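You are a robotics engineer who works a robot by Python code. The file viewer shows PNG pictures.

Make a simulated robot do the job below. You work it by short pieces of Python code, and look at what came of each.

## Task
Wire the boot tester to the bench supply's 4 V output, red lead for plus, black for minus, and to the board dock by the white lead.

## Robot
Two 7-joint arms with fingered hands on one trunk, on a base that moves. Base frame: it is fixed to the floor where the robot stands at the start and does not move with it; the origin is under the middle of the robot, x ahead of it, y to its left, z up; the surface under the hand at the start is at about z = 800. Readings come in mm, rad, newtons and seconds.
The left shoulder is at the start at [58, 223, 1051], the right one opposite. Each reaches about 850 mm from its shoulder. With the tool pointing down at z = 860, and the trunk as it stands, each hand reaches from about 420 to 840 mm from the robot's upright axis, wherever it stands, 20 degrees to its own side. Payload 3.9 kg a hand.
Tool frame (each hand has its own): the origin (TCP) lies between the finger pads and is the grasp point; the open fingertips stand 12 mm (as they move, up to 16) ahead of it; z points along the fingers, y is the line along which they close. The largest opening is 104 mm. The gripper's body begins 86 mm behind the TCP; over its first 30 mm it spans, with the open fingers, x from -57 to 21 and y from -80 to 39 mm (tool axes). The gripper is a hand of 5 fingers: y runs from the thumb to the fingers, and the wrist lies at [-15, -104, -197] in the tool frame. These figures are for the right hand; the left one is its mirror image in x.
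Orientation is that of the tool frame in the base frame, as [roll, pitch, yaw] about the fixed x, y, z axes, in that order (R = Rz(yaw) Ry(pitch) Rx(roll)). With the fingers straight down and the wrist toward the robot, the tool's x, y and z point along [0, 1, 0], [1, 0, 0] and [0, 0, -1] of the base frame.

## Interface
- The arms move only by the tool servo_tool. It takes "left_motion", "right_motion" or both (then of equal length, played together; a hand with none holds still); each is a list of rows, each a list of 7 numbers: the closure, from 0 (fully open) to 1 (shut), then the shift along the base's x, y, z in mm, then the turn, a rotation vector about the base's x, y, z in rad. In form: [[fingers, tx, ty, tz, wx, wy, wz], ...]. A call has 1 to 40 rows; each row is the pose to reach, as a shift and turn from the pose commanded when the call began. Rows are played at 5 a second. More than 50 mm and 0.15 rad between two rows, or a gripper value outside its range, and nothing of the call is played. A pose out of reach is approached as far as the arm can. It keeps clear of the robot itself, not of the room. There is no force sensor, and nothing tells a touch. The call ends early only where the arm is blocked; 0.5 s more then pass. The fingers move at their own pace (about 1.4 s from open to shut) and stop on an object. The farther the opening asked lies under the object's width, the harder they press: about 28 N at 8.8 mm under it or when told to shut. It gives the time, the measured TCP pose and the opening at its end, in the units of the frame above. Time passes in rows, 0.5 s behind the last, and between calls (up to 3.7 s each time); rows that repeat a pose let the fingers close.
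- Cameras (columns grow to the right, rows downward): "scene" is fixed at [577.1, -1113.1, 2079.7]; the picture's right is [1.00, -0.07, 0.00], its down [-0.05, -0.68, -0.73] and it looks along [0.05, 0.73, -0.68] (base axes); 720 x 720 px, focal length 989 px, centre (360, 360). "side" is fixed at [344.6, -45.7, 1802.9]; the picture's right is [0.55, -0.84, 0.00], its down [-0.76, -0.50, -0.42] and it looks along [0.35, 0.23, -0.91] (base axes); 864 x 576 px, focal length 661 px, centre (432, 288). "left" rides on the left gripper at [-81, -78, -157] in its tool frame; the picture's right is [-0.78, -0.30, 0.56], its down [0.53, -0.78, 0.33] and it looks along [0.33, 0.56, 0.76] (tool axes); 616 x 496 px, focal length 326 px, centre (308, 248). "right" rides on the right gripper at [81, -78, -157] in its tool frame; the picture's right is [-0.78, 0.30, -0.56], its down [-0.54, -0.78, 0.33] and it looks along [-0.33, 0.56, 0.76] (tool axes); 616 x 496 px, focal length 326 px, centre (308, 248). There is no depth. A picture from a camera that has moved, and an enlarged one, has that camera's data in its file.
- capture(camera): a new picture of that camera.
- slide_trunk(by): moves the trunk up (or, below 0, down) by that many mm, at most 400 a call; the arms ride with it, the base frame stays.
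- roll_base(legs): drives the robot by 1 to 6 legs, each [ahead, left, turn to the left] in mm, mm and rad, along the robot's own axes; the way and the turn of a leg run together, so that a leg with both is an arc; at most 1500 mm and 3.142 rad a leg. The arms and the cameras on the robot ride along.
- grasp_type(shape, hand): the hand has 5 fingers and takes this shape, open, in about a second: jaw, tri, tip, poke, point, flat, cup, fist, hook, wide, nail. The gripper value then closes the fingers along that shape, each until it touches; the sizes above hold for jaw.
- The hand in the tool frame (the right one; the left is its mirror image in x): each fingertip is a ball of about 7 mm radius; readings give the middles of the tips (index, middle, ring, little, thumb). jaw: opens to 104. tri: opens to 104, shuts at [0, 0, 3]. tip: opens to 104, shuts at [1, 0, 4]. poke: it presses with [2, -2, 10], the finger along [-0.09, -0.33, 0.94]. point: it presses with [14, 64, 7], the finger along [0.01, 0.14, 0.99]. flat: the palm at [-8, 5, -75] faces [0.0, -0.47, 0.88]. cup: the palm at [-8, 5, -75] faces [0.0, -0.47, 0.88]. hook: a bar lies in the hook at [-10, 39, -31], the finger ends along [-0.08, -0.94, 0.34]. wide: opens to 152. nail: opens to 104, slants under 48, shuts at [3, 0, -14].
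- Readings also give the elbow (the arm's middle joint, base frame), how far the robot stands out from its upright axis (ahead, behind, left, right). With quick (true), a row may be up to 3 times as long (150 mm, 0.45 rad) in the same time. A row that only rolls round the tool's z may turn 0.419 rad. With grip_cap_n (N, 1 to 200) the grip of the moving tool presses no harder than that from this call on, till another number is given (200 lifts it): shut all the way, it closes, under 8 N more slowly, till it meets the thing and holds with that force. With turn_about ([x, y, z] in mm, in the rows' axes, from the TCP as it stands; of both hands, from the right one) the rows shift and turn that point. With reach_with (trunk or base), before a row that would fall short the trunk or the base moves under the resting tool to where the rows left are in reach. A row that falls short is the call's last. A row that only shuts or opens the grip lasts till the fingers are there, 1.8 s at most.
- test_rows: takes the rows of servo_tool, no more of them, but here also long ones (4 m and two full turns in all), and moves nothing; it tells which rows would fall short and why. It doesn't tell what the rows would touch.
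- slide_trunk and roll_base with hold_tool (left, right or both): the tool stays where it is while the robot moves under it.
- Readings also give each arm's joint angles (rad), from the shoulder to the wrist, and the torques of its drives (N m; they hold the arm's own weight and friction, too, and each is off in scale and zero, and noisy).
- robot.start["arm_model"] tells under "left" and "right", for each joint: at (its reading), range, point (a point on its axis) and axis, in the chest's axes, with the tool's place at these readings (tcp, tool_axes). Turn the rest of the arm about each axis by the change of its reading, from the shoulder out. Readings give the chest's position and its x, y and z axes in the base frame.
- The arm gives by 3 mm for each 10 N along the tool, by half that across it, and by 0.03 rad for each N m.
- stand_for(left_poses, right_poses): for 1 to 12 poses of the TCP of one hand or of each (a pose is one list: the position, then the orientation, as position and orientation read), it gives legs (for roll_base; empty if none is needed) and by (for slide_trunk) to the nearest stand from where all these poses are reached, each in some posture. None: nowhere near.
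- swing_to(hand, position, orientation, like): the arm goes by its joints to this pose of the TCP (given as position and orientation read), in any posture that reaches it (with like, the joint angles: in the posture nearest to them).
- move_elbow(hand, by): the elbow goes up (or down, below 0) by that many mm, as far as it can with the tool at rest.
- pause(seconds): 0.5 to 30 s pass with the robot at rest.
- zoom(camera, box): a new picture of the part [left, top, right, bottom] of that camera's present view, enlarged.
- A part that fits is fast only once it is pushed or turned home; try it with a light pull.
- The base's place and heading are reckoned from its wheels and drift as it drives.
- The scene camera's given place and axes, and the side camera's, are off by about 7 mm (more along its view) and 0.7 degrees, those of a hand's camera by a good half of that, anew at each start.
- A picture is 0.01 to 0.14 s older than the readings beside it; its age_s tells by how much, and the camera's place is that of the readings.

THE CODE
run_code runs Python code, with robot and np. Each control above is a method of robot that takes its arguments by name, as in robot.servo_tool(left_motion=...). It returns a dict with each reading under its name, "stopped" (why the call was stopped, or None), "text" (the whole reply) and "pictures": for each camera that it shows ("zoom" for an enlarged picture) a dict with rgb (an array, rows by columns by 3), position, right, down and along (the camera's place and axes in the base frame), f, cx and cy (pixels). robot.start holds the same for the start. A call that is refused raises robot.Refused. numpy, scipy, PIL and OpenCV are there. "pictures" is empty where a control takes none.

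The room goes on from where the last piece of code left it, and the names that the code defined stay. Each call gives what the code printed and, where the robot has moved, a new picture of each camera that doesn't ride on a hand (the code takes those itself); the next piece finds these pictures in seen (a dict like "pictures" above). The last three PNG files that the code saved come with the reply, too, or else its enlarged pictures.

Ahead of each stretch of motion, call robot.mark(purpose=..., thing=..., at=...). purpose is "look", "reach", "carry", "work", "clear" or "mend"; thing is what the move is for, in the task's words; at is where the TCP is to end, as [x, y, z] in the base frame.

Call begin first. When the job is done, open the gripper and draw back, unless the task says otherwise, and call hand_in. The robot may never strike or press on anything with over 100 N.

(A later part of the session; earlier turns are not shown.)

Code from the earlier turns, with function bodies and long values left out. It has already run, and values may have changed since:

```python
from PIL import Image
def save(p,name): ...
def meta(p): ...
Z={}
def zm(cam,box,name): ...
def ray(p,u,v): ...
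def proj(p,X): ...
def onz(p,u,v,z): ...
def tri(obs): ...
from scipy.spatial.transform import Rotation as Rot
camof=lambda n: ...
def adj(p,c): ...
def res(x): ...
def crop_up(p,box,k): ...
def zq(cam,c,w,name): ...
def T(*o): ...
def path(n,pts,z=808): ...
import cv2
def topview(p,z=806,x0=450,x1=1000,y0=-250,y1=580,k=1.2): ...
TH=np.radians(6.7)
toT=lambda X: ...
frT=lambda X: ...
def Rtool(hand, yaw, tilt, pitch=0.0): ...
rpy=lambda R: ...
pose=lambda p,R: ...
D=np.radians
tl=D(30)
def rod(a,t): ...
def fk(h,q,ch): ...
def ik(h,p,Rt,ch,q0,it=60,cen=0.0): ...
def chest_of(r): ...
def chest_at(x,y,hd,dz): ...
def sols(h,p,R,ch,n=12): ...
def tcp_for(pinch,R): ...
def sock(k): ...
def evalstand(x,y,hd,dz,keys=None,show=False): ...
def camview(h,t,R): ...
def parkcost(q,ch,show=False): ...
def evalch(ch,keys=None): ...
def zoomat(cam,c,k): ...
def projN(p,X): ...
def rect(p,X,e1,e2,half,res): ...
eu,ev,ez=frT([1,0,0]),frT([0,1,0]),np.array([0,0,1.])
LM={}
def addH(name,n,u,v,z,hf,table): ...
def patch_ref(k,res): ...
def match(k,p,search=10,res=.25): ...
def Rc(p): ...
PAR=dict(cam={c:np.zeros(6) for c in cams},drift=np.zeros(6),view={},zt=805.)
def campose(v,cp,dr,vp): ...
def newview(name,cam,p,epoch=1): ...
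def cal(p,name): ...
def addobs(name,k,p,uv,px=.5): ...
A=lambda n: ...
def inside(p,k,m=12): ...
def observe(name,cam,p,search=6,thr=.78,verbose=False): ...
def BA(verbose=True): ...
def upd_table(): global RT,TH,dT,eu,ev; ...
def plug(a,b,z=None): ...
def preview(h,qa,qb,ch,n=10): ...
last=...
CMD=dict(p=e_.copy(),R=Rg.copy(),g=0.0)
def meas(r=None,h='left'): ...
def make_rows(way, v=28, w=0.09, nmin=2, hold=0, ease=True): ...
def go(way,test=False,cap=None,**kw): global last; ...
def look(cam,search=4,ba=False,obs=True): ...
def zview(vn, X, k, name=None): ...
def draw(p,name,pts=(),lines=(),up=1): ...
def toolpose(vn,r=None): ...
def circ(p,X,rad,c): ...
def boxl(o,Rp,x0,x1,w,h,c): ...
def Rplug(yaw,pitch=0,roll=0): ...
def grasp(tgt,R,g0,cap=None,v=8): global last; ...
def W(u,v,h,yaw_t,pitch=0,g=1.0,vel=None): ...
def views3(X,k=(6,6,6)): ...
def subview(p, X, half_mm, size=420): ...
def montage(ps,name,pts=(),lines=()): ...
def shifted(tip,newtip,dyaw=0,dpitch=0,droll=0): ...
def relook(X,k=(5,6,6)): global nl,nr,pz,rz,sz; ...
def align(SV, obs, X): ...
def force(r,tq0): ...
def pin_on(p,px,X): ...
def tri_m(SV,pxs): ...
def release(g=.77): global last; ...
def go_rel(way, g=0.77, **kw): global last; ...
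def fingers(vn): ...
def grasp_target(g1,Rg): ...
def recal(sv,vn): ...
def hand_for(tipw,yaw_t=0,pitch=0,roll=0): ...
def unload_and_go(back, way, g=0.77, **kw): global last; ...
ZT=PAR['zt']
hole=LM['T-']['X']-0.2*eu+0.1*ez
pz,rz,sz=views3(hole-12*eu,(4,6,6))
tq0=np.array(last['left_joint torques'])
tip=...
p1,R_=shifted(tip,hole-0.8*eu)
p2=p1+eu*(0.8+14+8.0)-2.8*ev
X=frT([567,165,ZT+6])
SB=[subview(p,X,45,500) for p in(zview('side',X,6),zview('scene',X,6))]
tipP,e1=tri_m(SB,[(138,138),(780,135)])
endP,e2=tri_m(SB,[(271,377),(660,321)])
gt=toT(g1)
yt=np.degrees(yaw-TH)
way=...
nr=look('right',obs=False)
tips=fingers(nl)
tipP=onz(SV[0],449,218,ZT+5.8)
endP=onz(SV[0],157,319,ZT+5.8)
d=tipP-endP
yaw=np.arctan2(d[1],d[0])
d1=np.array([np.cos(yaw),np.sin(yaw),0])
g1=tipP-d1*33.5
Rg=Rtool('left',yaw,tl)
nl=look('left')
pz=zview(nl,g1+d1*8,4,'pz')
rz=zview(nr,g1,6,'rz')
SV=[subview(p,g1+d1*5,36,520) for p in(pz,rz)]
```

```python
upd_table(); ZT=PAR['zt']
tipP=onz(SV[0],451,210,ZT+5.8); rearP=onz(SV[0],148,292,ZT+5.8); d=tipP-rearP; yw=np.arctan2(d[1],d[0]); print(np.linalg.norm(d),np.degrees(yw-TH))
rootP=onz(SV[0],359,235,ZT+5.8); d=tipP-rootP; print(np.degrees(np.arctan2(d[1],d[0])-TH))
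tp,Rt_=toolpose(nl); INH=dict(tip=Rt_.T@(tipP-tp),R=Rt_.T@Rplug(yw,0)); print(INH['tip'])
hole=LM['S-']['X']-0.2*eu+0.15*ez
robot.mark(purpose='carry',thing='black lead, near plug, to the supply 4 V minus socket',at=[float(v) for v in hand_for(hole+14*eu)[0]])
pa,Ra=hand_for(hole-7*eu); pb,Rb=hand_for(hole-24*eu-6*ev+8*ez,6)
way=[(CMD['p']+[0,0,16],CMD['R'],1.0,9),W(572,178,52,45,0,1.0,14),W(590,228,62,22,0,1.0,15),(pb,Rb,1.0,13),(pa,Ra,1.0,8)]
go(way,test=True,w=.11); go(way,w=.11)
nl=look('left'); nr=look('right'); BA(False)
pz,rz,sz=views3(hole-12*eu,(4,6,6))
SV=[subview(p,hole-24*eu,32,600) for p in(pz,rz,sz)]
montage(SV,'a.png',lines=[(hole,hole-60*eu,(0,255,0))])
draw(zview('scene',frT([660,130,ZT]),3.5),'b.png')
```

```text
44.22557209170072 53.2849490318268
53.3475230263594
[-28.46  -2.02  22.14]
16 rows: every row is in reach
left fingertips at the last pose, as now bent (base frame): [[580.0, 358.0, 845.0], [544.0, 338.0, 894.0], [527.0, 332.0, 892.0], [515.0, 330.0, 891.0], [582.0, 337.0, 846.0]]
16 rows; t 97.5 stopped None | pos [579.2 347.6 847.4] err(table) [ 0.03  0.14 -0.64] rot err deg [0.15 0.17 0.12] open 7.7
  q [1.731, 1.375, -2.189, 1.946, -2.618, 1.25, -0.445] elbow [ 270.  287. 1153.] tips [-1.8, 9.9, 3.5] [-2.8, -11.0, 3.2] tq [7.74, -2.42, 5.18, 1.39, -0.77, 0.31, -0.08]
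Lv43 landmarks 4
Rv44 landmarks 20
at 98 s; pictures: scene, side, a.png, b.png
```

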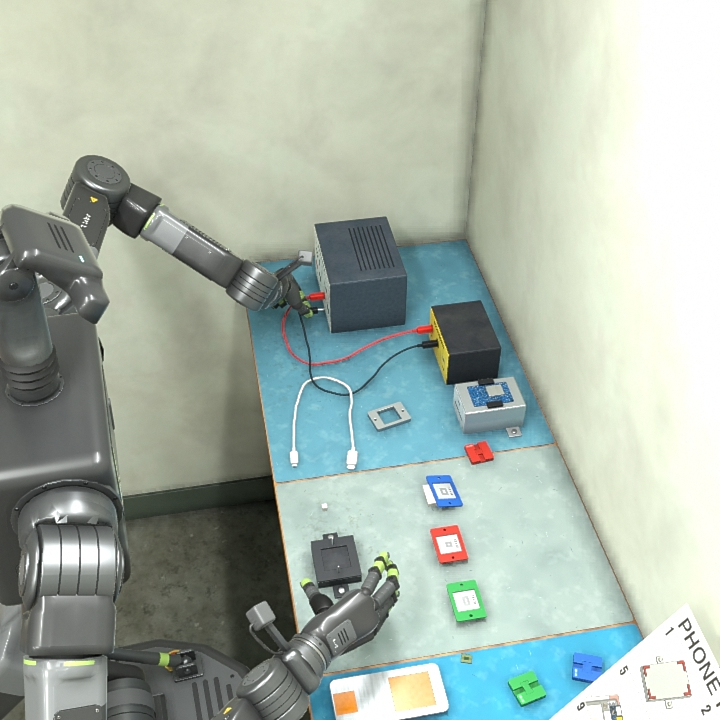

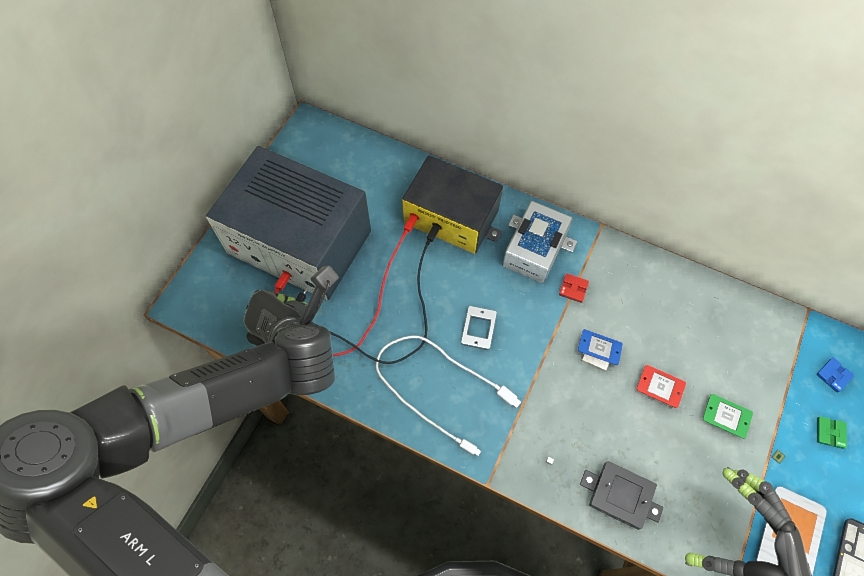

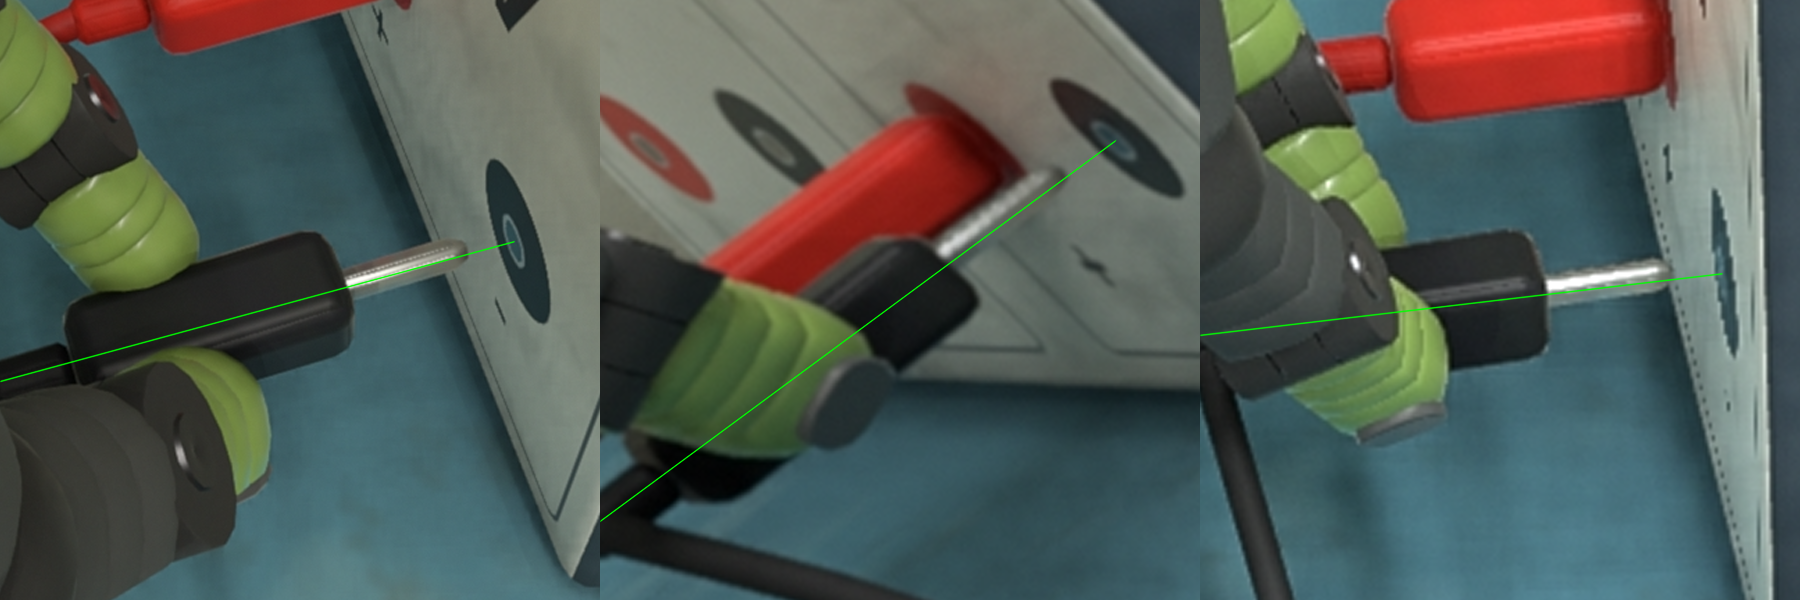

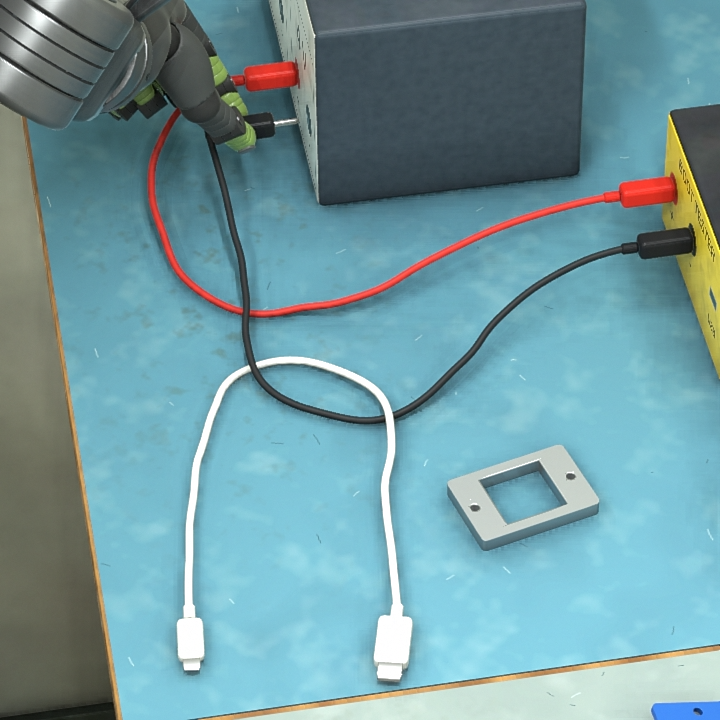

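```python
tip,root,rear=align(SV,[((514,242),(468,250),(347,281),(70,361)),((1113,141),(1063,171),(937,255),(660,472)),((1722,274),(1672,270),(1548,291),None)],hole)
d=toT(tip-rear); dy=np.degrees(np.arctan2(d[1],d[0])); dp=np.degrees(np.arctan2(d[2],d[0])); print(dy,dp)
p_,R_=shifted(tip,hole-2.0*eu,-dy+1.5,-dp)
go([(p_,R_,1.0)],v=3,nmin=3,hold=1); tq0=np.array(last['left_joint torques'])
relook(hole-10*eu)
SV=[subview(p,hole-8*eu,14) for p in(pz,rz,sz)]
montage(SV,'a.png')
```

```text
1 [-5.2   0.37  0.68] [0.2, 0.2, 0.3]
2 [-18.74  -0.07   1.13] [0.3, 0.2, 0.5]
3 [-49.01  -0.02   0.33] [0.3, 0.3]
yaw 1.9 pitch -1.9
0.5117264561255929 0.46398944228972583
4 rows; t 99.0 stopped None | pos [582.6 348.  847.8] err(table) [0.21 1.18 0.14] rot err deg [ 0.07  0.15 -0.1 ] open 7.7
  q [1.73, 1.354, -2.183, 1.932, -2.599, 1.265, -0.442] elbow [ 278.  283. 1156.] tips [-1.8, 9.9, 3.5] [-2.8, -11.0, 3.2] tq [8.74, -2.57, 5.22, 1.28, -0.68, 0.3, -0.11]
at 99 s; pictures: scene, side, a.png
```

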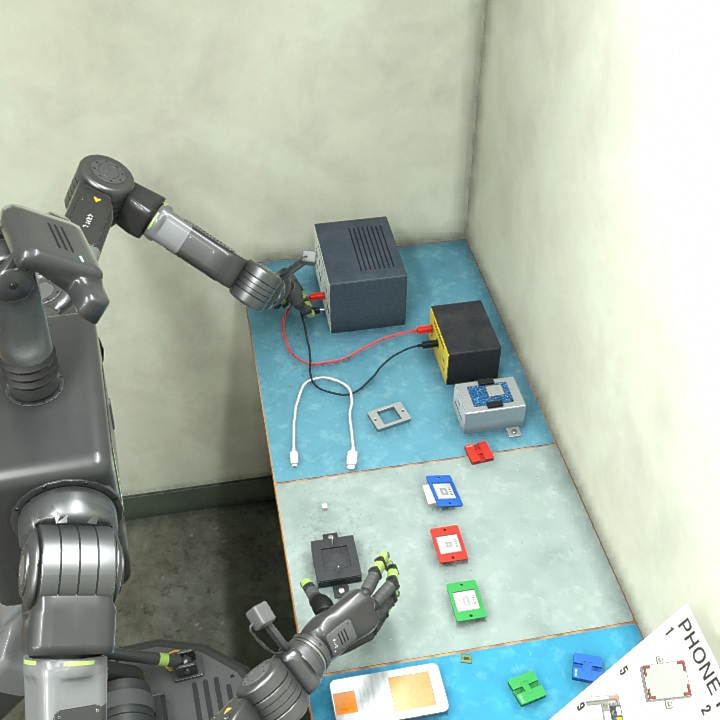

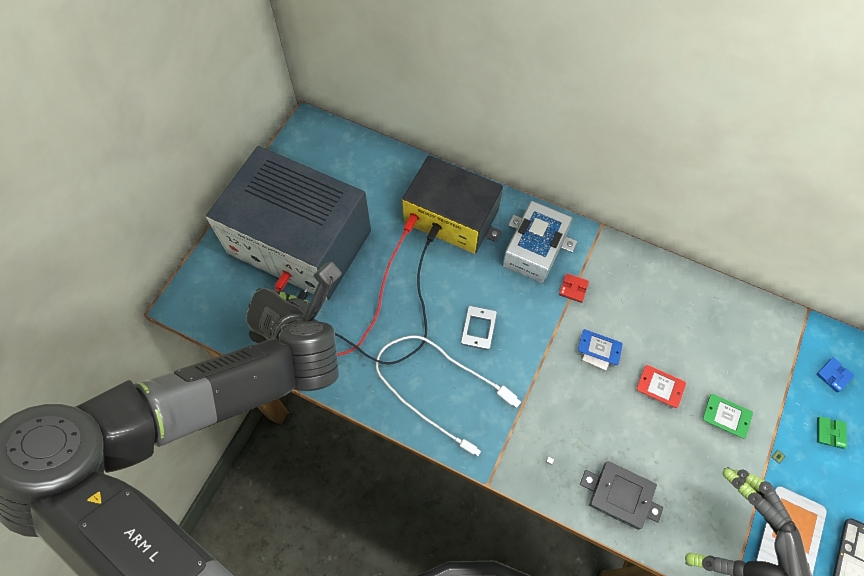

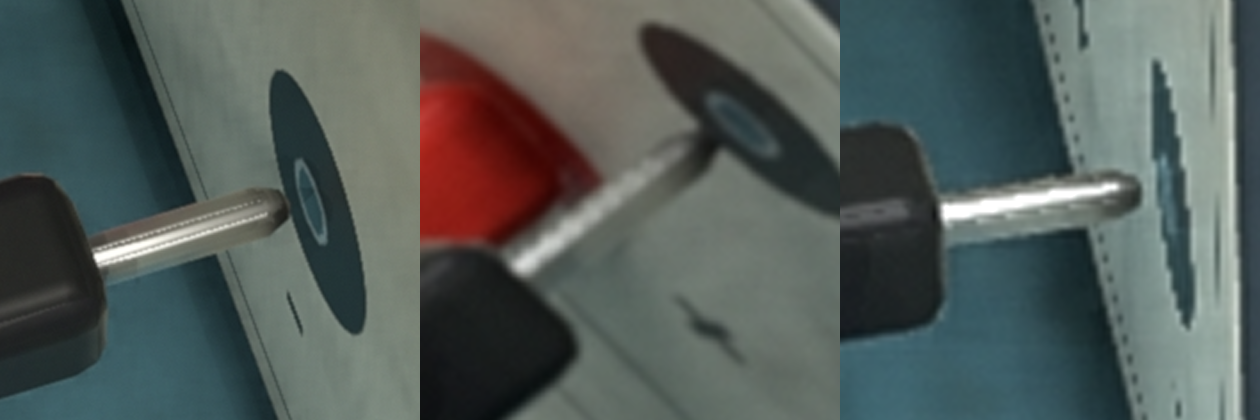

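```python
tip,root=align(SV,[((311,201),(291,205),(96,260)),((742,125),(716,138),(512,270)),((1167,195),(1143,190),(942,218))],hole)
p1,R_=shifted(tip,hole-0.6*eu)
p2=p1+eu*(0.6+14+9.0)-4.0*ev
robot.mark(purpose='work',thing='black plug into the supply 4 V minus socket',at=[float(v) for v in p1+15*eu])
go([(p1,R_,1.0,1.0),(p1+eu*5,R_,1.0,2),(p1+eu*12-1.5*ev,R_,1.0,3),(p2,R_,1.0,3)],hold=1); print(force(last,tq0))
relook(hole-15*eu,(4,6,6))
SV=[subview(p,hole-18*eu,28,520) for p in(pz,rz,sz)]
montage(SV,'a.png',lines=[(hole,hole-60*eu,(0,255,0))])
observe(nr,'right',Z[nr],4); BA(False)
X=frT([640,-68,ZT+4]); SA=[subview(p,X,32,520) for p in(zview('side',X,6),zview('scene',X,6),zview(nr,X,6))]; montage(SA,'b.png')
X=frT([545,-52,ZT+4]); SC=[subview(p,X,32,520) for p in(zview('side',X,6),zview('scene',X,6),zview(nr,X,6))]; montage(SC,'c.png')
```

```text
1 [-1.54  0.01  0.44] [0.1, 0.1, 0.2]
2 [-15.21  -0.98   1.41] [0.1, 0.2, 0.2]
yaw 4.1 pitch -4.1
13 rows; t 101.8 stopped None | pos [601.3 348.5 846.7] err(table) [-5.69  3.59 -0.52] rot err deg [0.18 0.35 0.33] open 6.5
  q [1.714, 1.286, -2.164, 1.868, -2.56, 1.264, -0.438] elbow [ 298.  278. 1157.] tips [-0.6, 11.3, 4.3] [0.1, -8.7, 1.8] tq [12.25, -7.06, 8.39, 1.64, -1.54, -1.75, 0.0]
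(array([10.71, -2.68, -1.65]), array([ 1.  , -0.14,  0.21, -0.49,  0.07, -0.02, -0.1 ]))
at 102 s; pictures: scene, side, a.png, b.png, c.png
```

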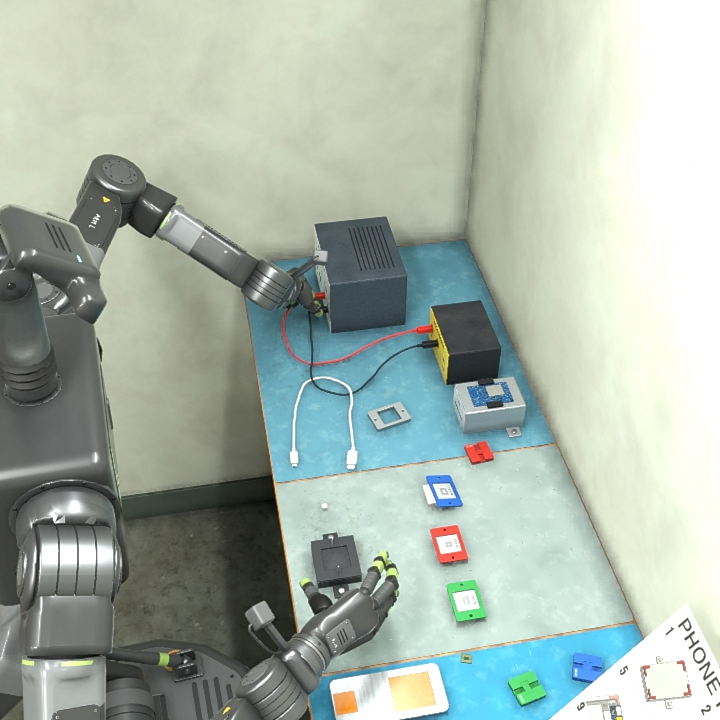

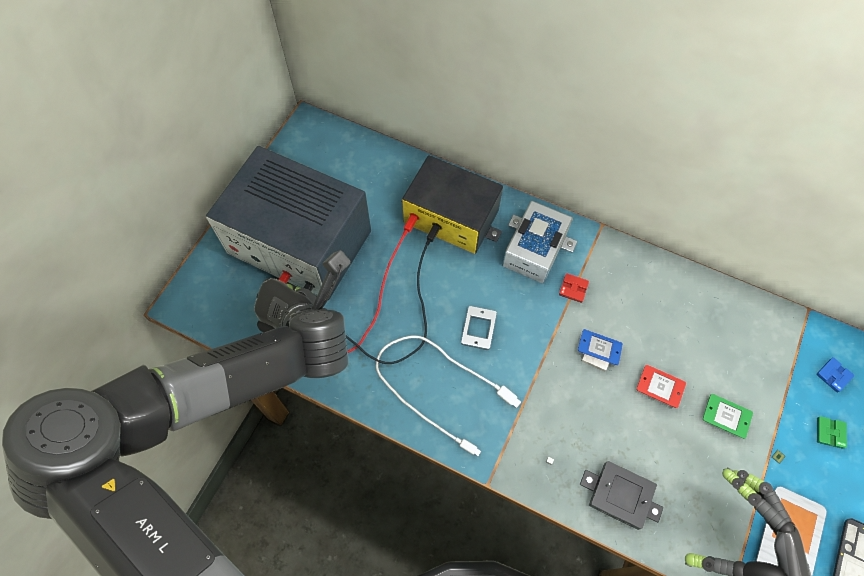

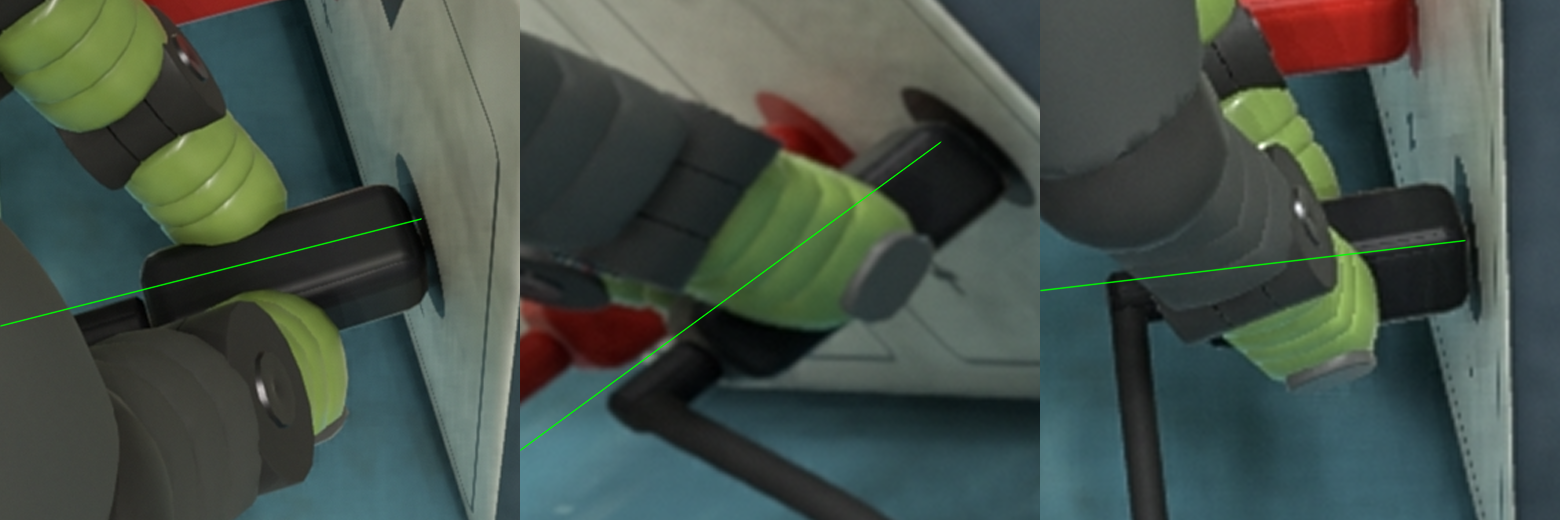

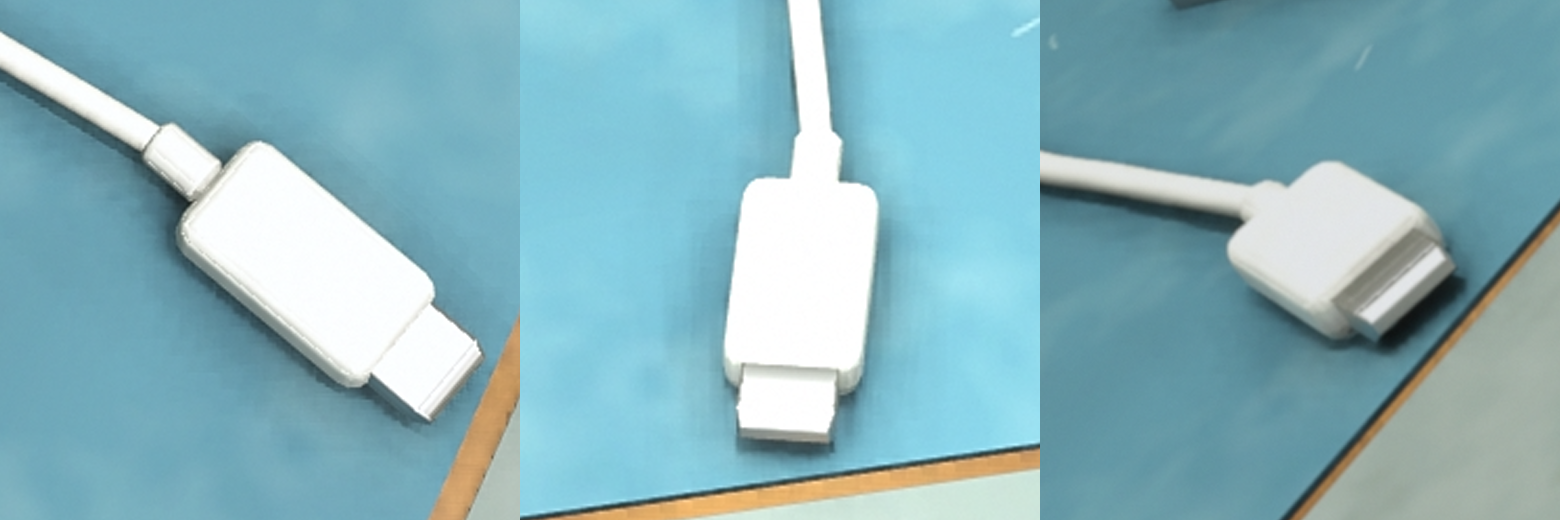

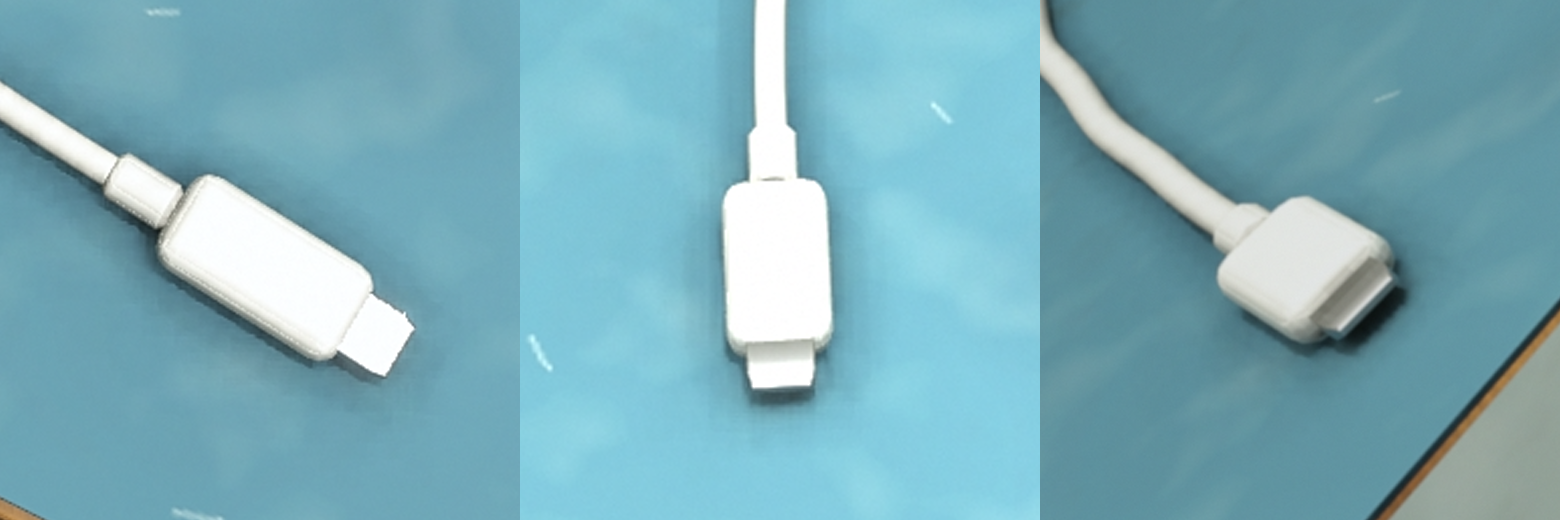

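```python
upd_table(); ZT=PAR['zt']
def rep(SV,pxs,nm):
    X,e=tri_m(SV,pxs); print(nm,toT(X)-[0,0,ZT],e); return X
a1=rep(SA,[(483,354),(832,437),(1453,265)],'A tip +u'); a2=rep(SA,[(430,420),(742,433),(1375,337)],'A tip -u')
a3=rep(SA,[(436,306),(837,370),(1420,230)],'A root +u'); a4=rep(SA,[(370,374),(743,366),(1337,305)],'A root -u'); a5=rep(SA,[(152,142),(818,133),(1252,200)],'A relief')
c1=rep(SC,[(414,328),(812,387),(1397,280)],'C tip +u'); c2=rep(SC,[(385,376),(753,389),(1335,337)],'C tip -u')
c3=rep(SC,[(373,294),(814,340),(1375,258)],'C root +u'); c4=rep(SC,[(337,350),(747,343),(1313,315)],'C root -u'); c5=rep(SC,[(114,173),(772,128),(1228,222)],'C relief')
PLUG={'A':dict(L=9,BL=30,BW=17,BH=8,SW=12,SH=4.5),'C':dict(L=6.5,BL=26,BW=12.5,BH=6.5,SW=8.3,SH=2.6)}
def usb_lines(k,tip,Rp):
    m=PLUG[k]; return boxl(tip,Rp,-m['L'],0,m['SW'],m['SH'],(255,0,0))+boxl(tip,Rp,-m['L']-m['BL'],-m['L'],m['BW'],m['BH'],(0,0,255))
tA=(a1+a2)/2; d=tA-a5; yA=np.arctan2(d[1],d[0]); tA[2]=ZT+4; tC=(c1+c2)/2; d=tC-c5; yC=np.arctan2(d[1],d[0]); tC[2]=ZT+3.25
print(np.degrees(yA-TH),np.degrees(yC-TH))
montage(SA,'a.png',lines=usb_lines('A',tA,Rplug(yA))); montage(SC,'b.png',lines=usb_lines('C',tC,Rplug(yC)))
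ims=[]
for k in('TU','DU'):
    for vn in(nr,'side'):
        ims.append(rect(zview(vn,LM[k]['X'],6),LM[k]['X'],-ev,-ez,10,.06))
ims.append(cv2.resize(subview(zview(nl,hole,6),hole,9,420)['rgb'],ims[0].shape[:2]).astype(np.float32))
Image.fromarray(np.hstack(ims).astype(np.uint8)).save('c.png')
```

```text
A tip +u [641.29 -97.08   3.51] [0.2, 0.2, 0.2]
A tip -u [630.58 -94.42   3.45] [0.5, 0.2, 0.5]
A root +u [643.61 -89.51   6.26] [0.2, 0.6, 0.6]
A root -u [632.46 -85.7    5.44] [0.1, 0.3, 0.3]
A relief [647.63 -49.93   5.58] [0.4, 0.4, 0.1]
C tip +u [546.22 -72.32   2.8 ] [0.1, 0.2, 0.2]
C tip -u [538.88 -71.55   3.25] [0.3, 0.2, 0.4]
C root +u [547.45 -66.04   3.92] [0.1, 0.4, 0.3]
C root -u [539.37 -64.99   4.1 ] [0.2, 0.2, 0.3]
C relief [546.6  -31.27   4.87] [0.1, 0.3, 0.1]
-104.31747338741708 -95.69492006602258
at 102 s; pictures: a.png, b.png, c.png
```

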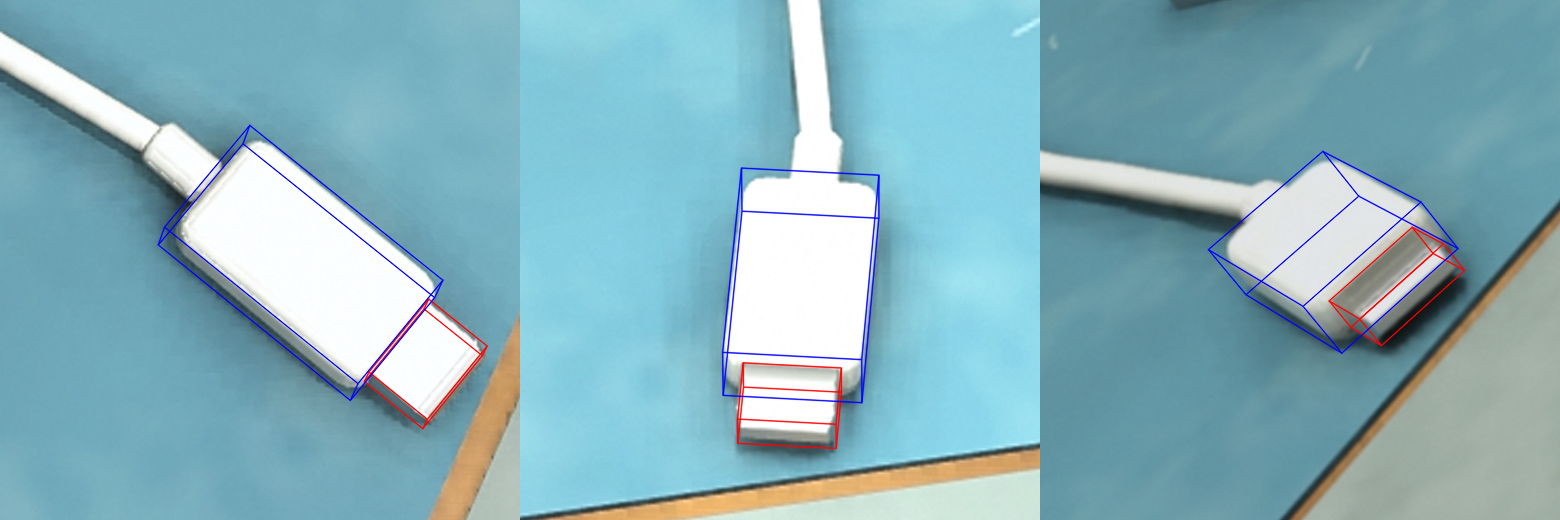

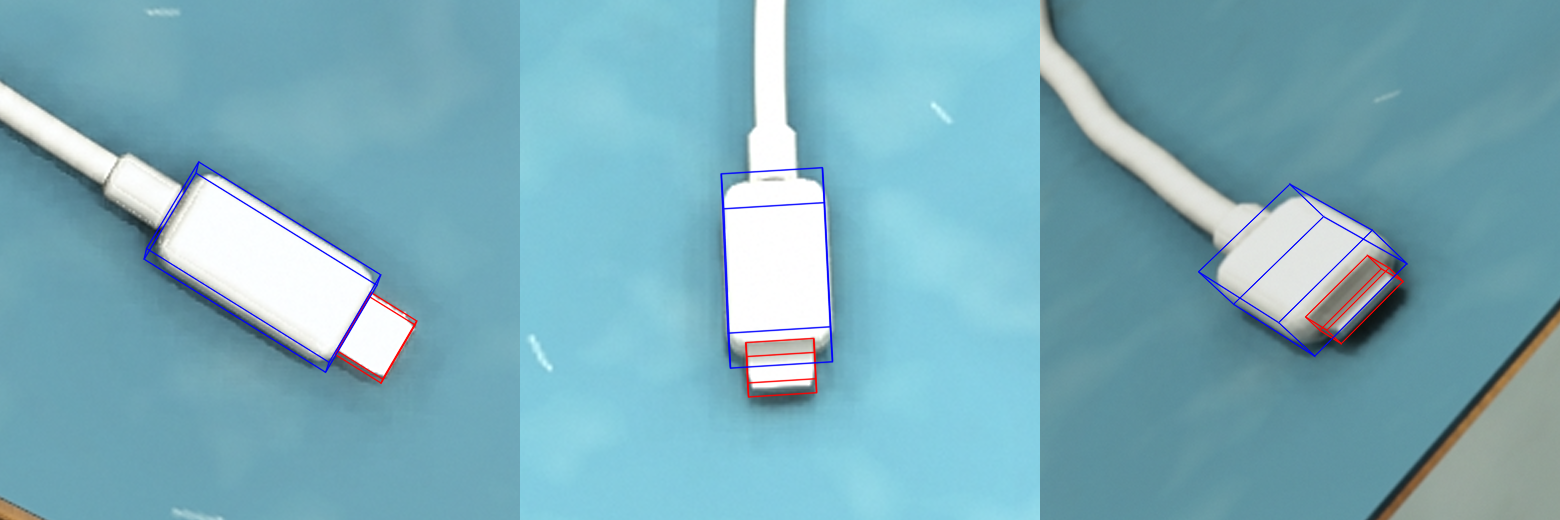

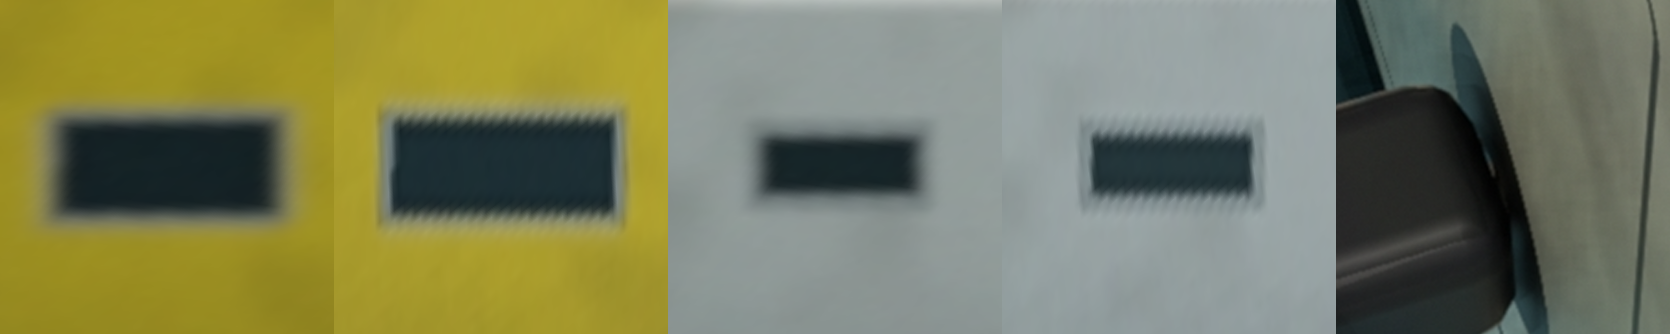

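```python
go([(CMD['p']+eu*3.0+0.3*ev,CMD['R'],1.0,1.6)],hold=1); print(force(last,tq0))
relook(hole-8*eu,(6,6,6))
SV=[subview(p,hole-3*eu,12,420) for p in(pz,rz,sz)]+[subview(zview('scene',LM['S+']['X'],6),LM['S+']['X']-3.2*eu,12,420)]
montage(SV,'a.png')
```

```text
4 rows; t 102.7 stopped None | pos [600.6 348.  847.6] err(table) [-9.44  2.87  0.38] rot err deg [0.26 0.48 0.45] open 6.5
  q [1.712, 1.281, -2.162, 1.857, -2.553, 1.262, -0.443] elbow [ 301.  279. 1156.] tips [-0.6, 11.3, 4.3] [-0.1, -8.8, 2.0] tq [12.34, -8.25, 8.93, 1.14, -1.9, -2.37, 0.07]
(array([15.76, -1.59, -4.48]), array([ 0.78, -0.23,  0.24, -0.45,  0.05, -0.01, -0.11]))
at 103 s; pictures: scene, side, a.png
```

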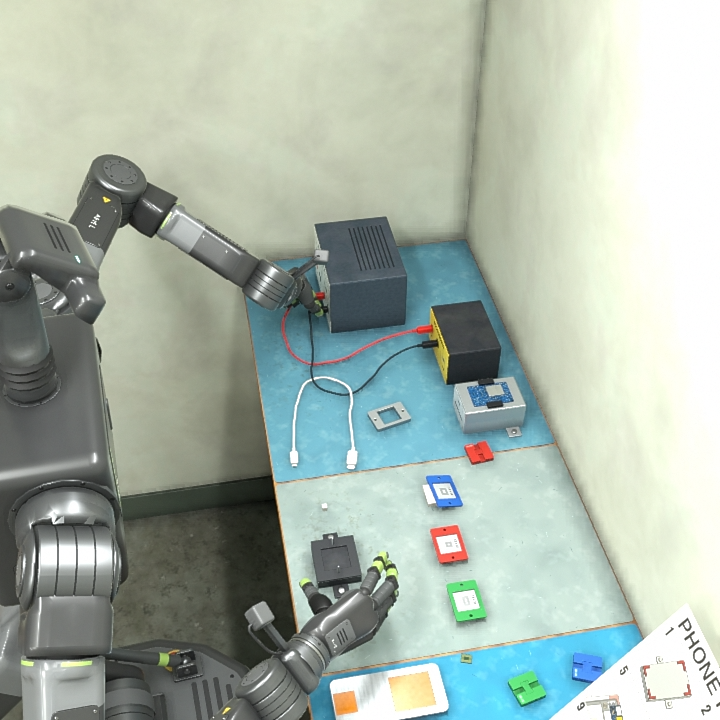

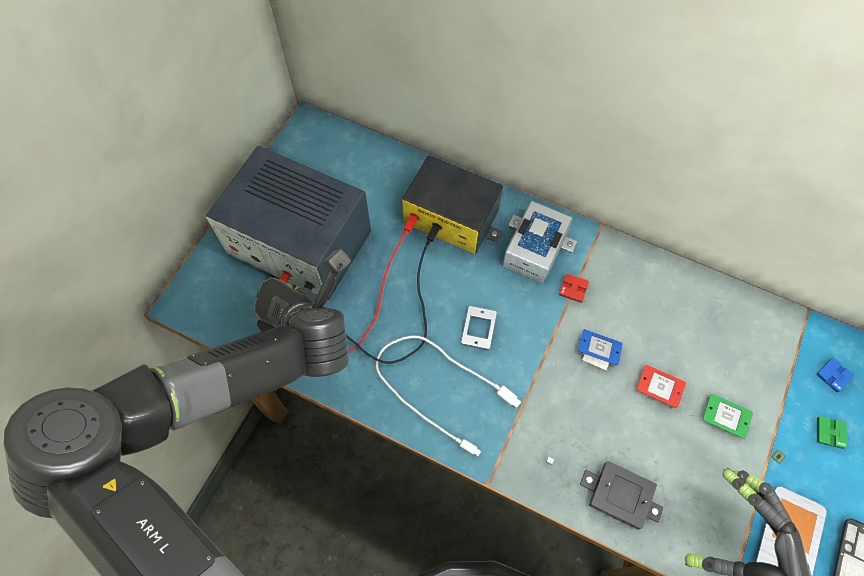

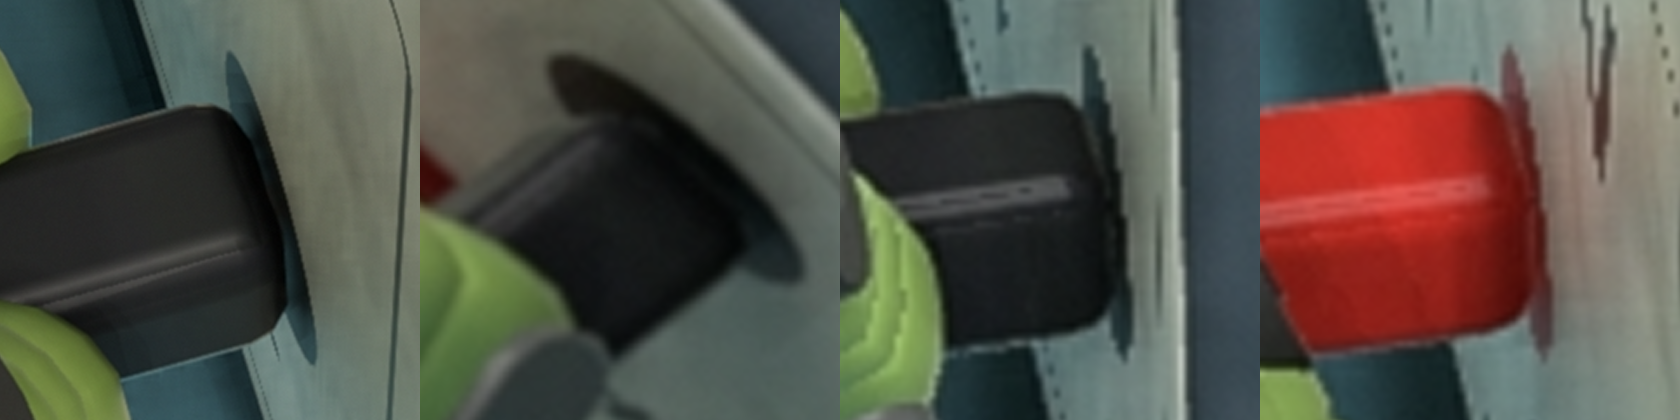

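```python
yaw=yA; d1=np.array([np.cos(yaw),np.sin(yaw),0]); g1=tA-d1*(9+18); g1[2]=ZT+7.1
def Rroll(yaw,roll): 
    d=np.array([np.cos(yaw),np.sin(yaw),0]); return Rot.from_rotvec(d*D(roll)).as_matrix()@Rtool('left',yaw,tl)   # roll>0 lowers the thumb side
Rg=Rroll(yaw,2); gt=toT(g1); yt=np.degrees(yaw-TH); print(gt,yt,Rg[:,1])
robot.mark(purpose='reach',thing='white lead, wide plug',at=[float(v) for v in tcp_for(g1,Rg)])
way=[W(625,280,72,0,0,.79,14),W(612,215,100,-25,0,.76),W(625,60,95,-75,0,.72),(tcp_for(g1+[0,0,40]-6*d1,Rg),Rg,.70,22),(tcp_for(g1+[0,0,20],Rg),Rg,.70,12)]
unload_and_go(-11.0*eu+3.5*ev,way,g=.79,w=.11)
nl=look('left'); BA(False)
pz=zview(nl,g1+[0,0,8],3.5,'pz'); nr=look('right',obs=False); rz=zview(nr,g1,6,'rz'); sz=zview('scene',g1,6,'sz')
tips=fingers(nl); SV=[subview(p,g1+[0,0,8],42,520) for p in(pz,rz,sz)]
montage(SV,'a.png',lines=sum([circ(pz,X,7,(0,255,255)) for X in tips],[])+usb_lines('A',tA,Rplug(yA)))
draw(zview(nr,hole-15*eu,6),'b.png')
```

```text
[642.61 -69.59 808.35] -104.31747338741708 [ 0.99 -0.14  0.03]
every row is in reach
28 rows; t 109.5 stopped None | pos [647.3   5.1 830.8] err(table) [-0.08 -0.33 -0.54] rot [0.03 0.08 0.08] open 30.6 q [1.616, 1.028, -2.126, 1.892, -1.829, 0.209, -2.334] elbow [ 378.  247. 1146.]
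Lv51 landmarks 23
at 110 s; pictures: scene, side, a.png, b.png
```

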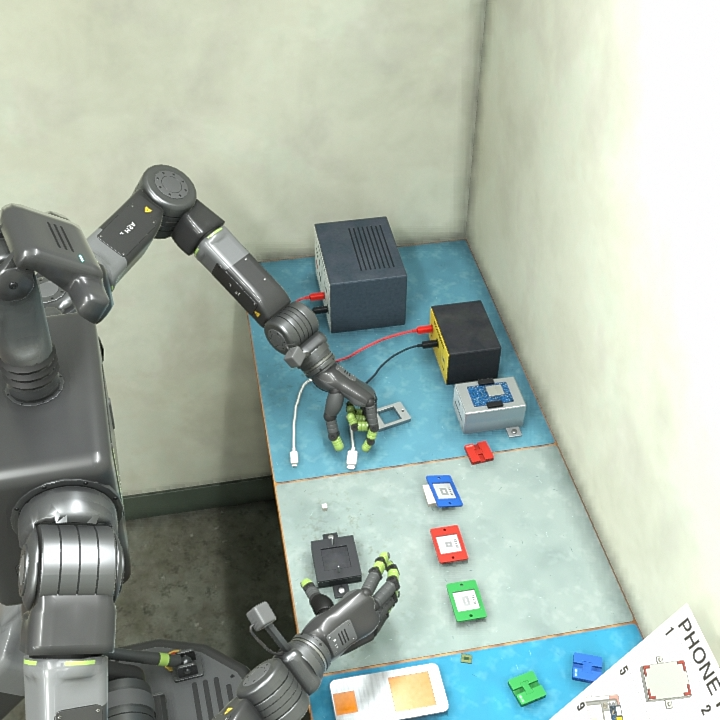

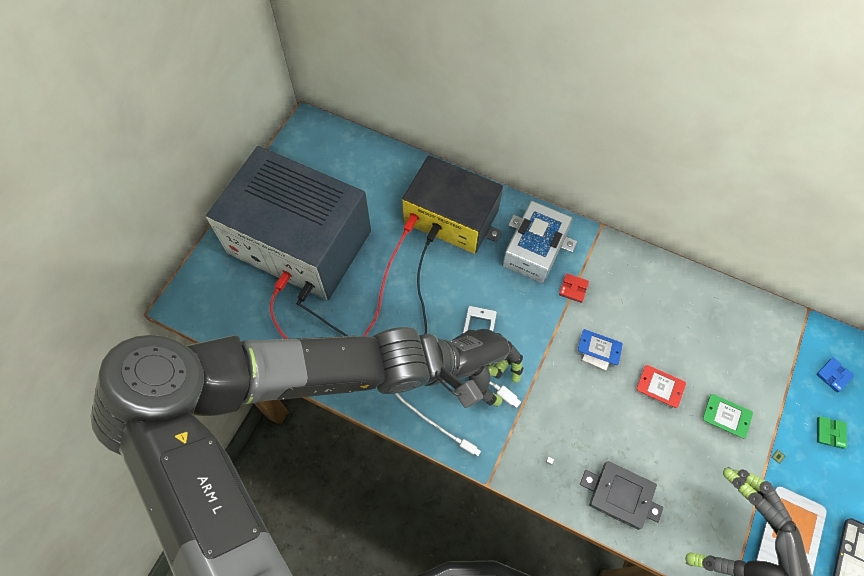

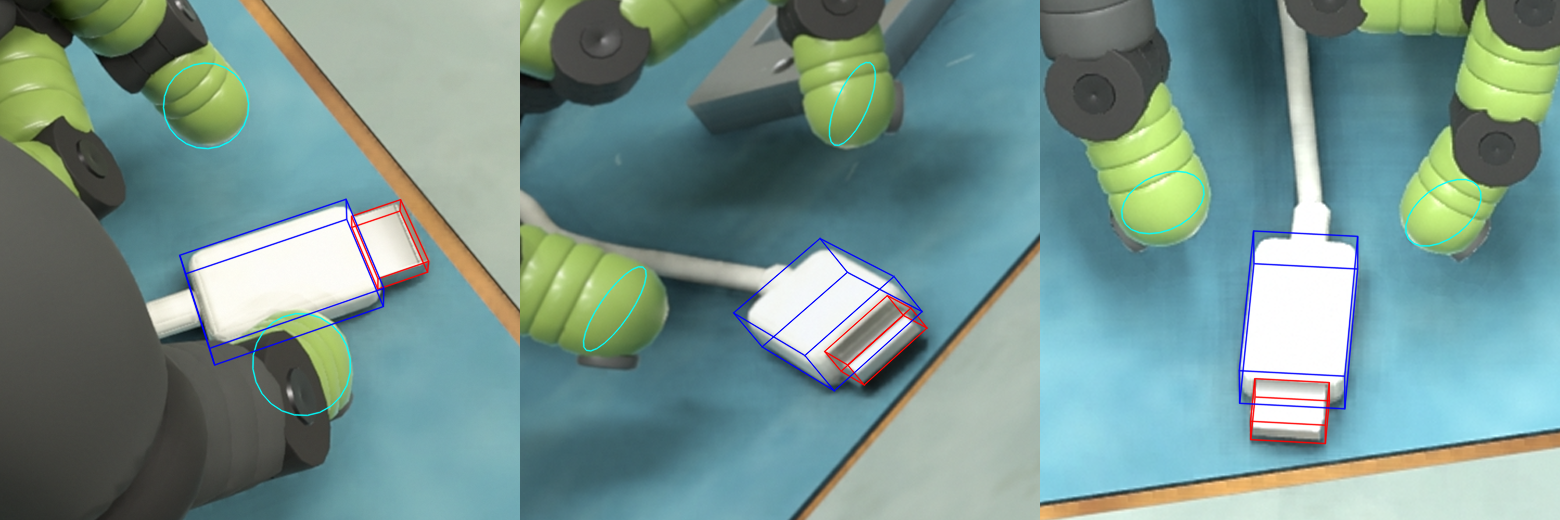

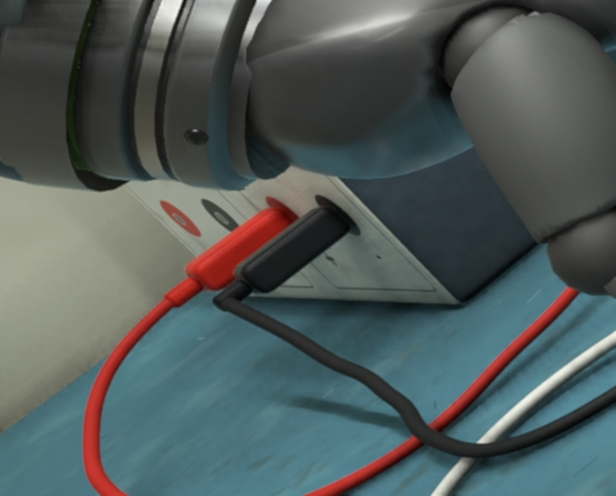

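```python
observe(nr,'right',Z[nr],4); BA(False); upd_table(); ZT=PAR['zt']
SV=[cal(SV[0],nl),cal(SV[1],nr),cal(SV[2],'scene')]
ci,e1=tri_m(SV,[(209,105),(848,103),(1443,212)]); ct,e2=tri_m(SV,[None,(617,306),(1160,198)])
tp,Rt_=toolpose(nl)
def rad(p,X,px): return px*((X-p['position'])@p['along'])/p['f']
print('index',toT(ci)-[0,0,ZT],e1,Rt_.T@(ci-tp),rad(SV[2],ci,42),rad(SV[1],ci,45)); print('thumb',toT(ct)-[0,0,ZT],e2,Rt_.T@(ct-tp),rad(SV[2],ct,49),rad(SV[1],ct,50))
print(last['left_fingertips'],tp-CMD['p'],tp[2]-ZT,ZT)
montage(SV,'a.png',lines=circ(SV[1],ci,6.8,(255,0,0))+circ(SV[1],ct,7.8,(255,0,0))+circ(SV[2],ci,6.8,(0,0,255))+circ(SV[2],ct,7.8,(0,0,255)))
```

```text
index [664.69 -75.08  28.95] [0.4, 0.5, 0.5] [-0.87 22.    2.99] 6.742926603281816 7.374660661014487
thumb [621.26 -64.27  28.35] [0.5, 0.5] [ -1.51 -22.74   2.27] 7.877950445851881 7.732410312189648
[[0.1, 22.3, 3.7], [8.4, -4.3, -47.4], [25.6, -7.1, -56.7], [36.4, -8.0, -63.0], [-0.4, -22.9, 3.1]] [ 0.01 -0.58  0.08] 30.346568117308152 801.0757252661812
at 110 s; pictures: a.png
```

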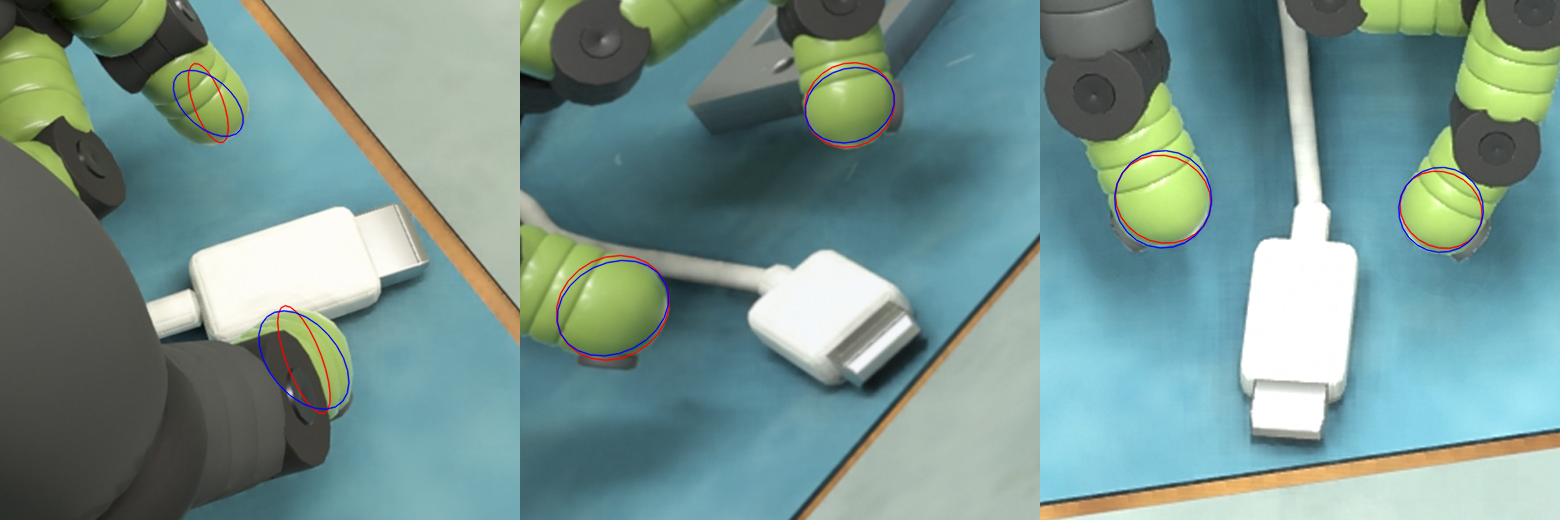

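```python
mid=(ci+ct)/2; dxy=(g1-mid); dxy[2]=0; print(toT(dxy))
tgt=CMD['p']+dxy+[0,0,-20.7]
grasp(tgt,Rg,.74,v=7)
nl=look('left',obs=False)
pz=zview(nl,g1+d1*8,4,'pz'); rz=zview(nr,g1,6,'rz'); sz=zview('scene',g1,6,'sz')
SV=[subview(p,g1+d1*5-3*ez,32,520) for p in(pz,rz,sz)]; montage(SV,'a.png',lines=usb_lines('A',tA,Rplug(yA))[:12])
```

```text
[-0.36  0.14  0.  ]
7 rows; t 112.2 None pos [647.3   4.6 814.8] err [ 0.33 -0.94  4.16] open 12.1 tips [[-3.2, 5.3, 2.4], [8.3, -3.6, -49.2], [24.7, -7.4, -58.0], [35.5, -7.4, -63.5], [-2.0, -6.6, 0.9]] tq [8.7, 0.14, 2.67, 1.23, -0.12, 0.3, -0.22]
at 112 s; pictures: scene, side, a.png
```

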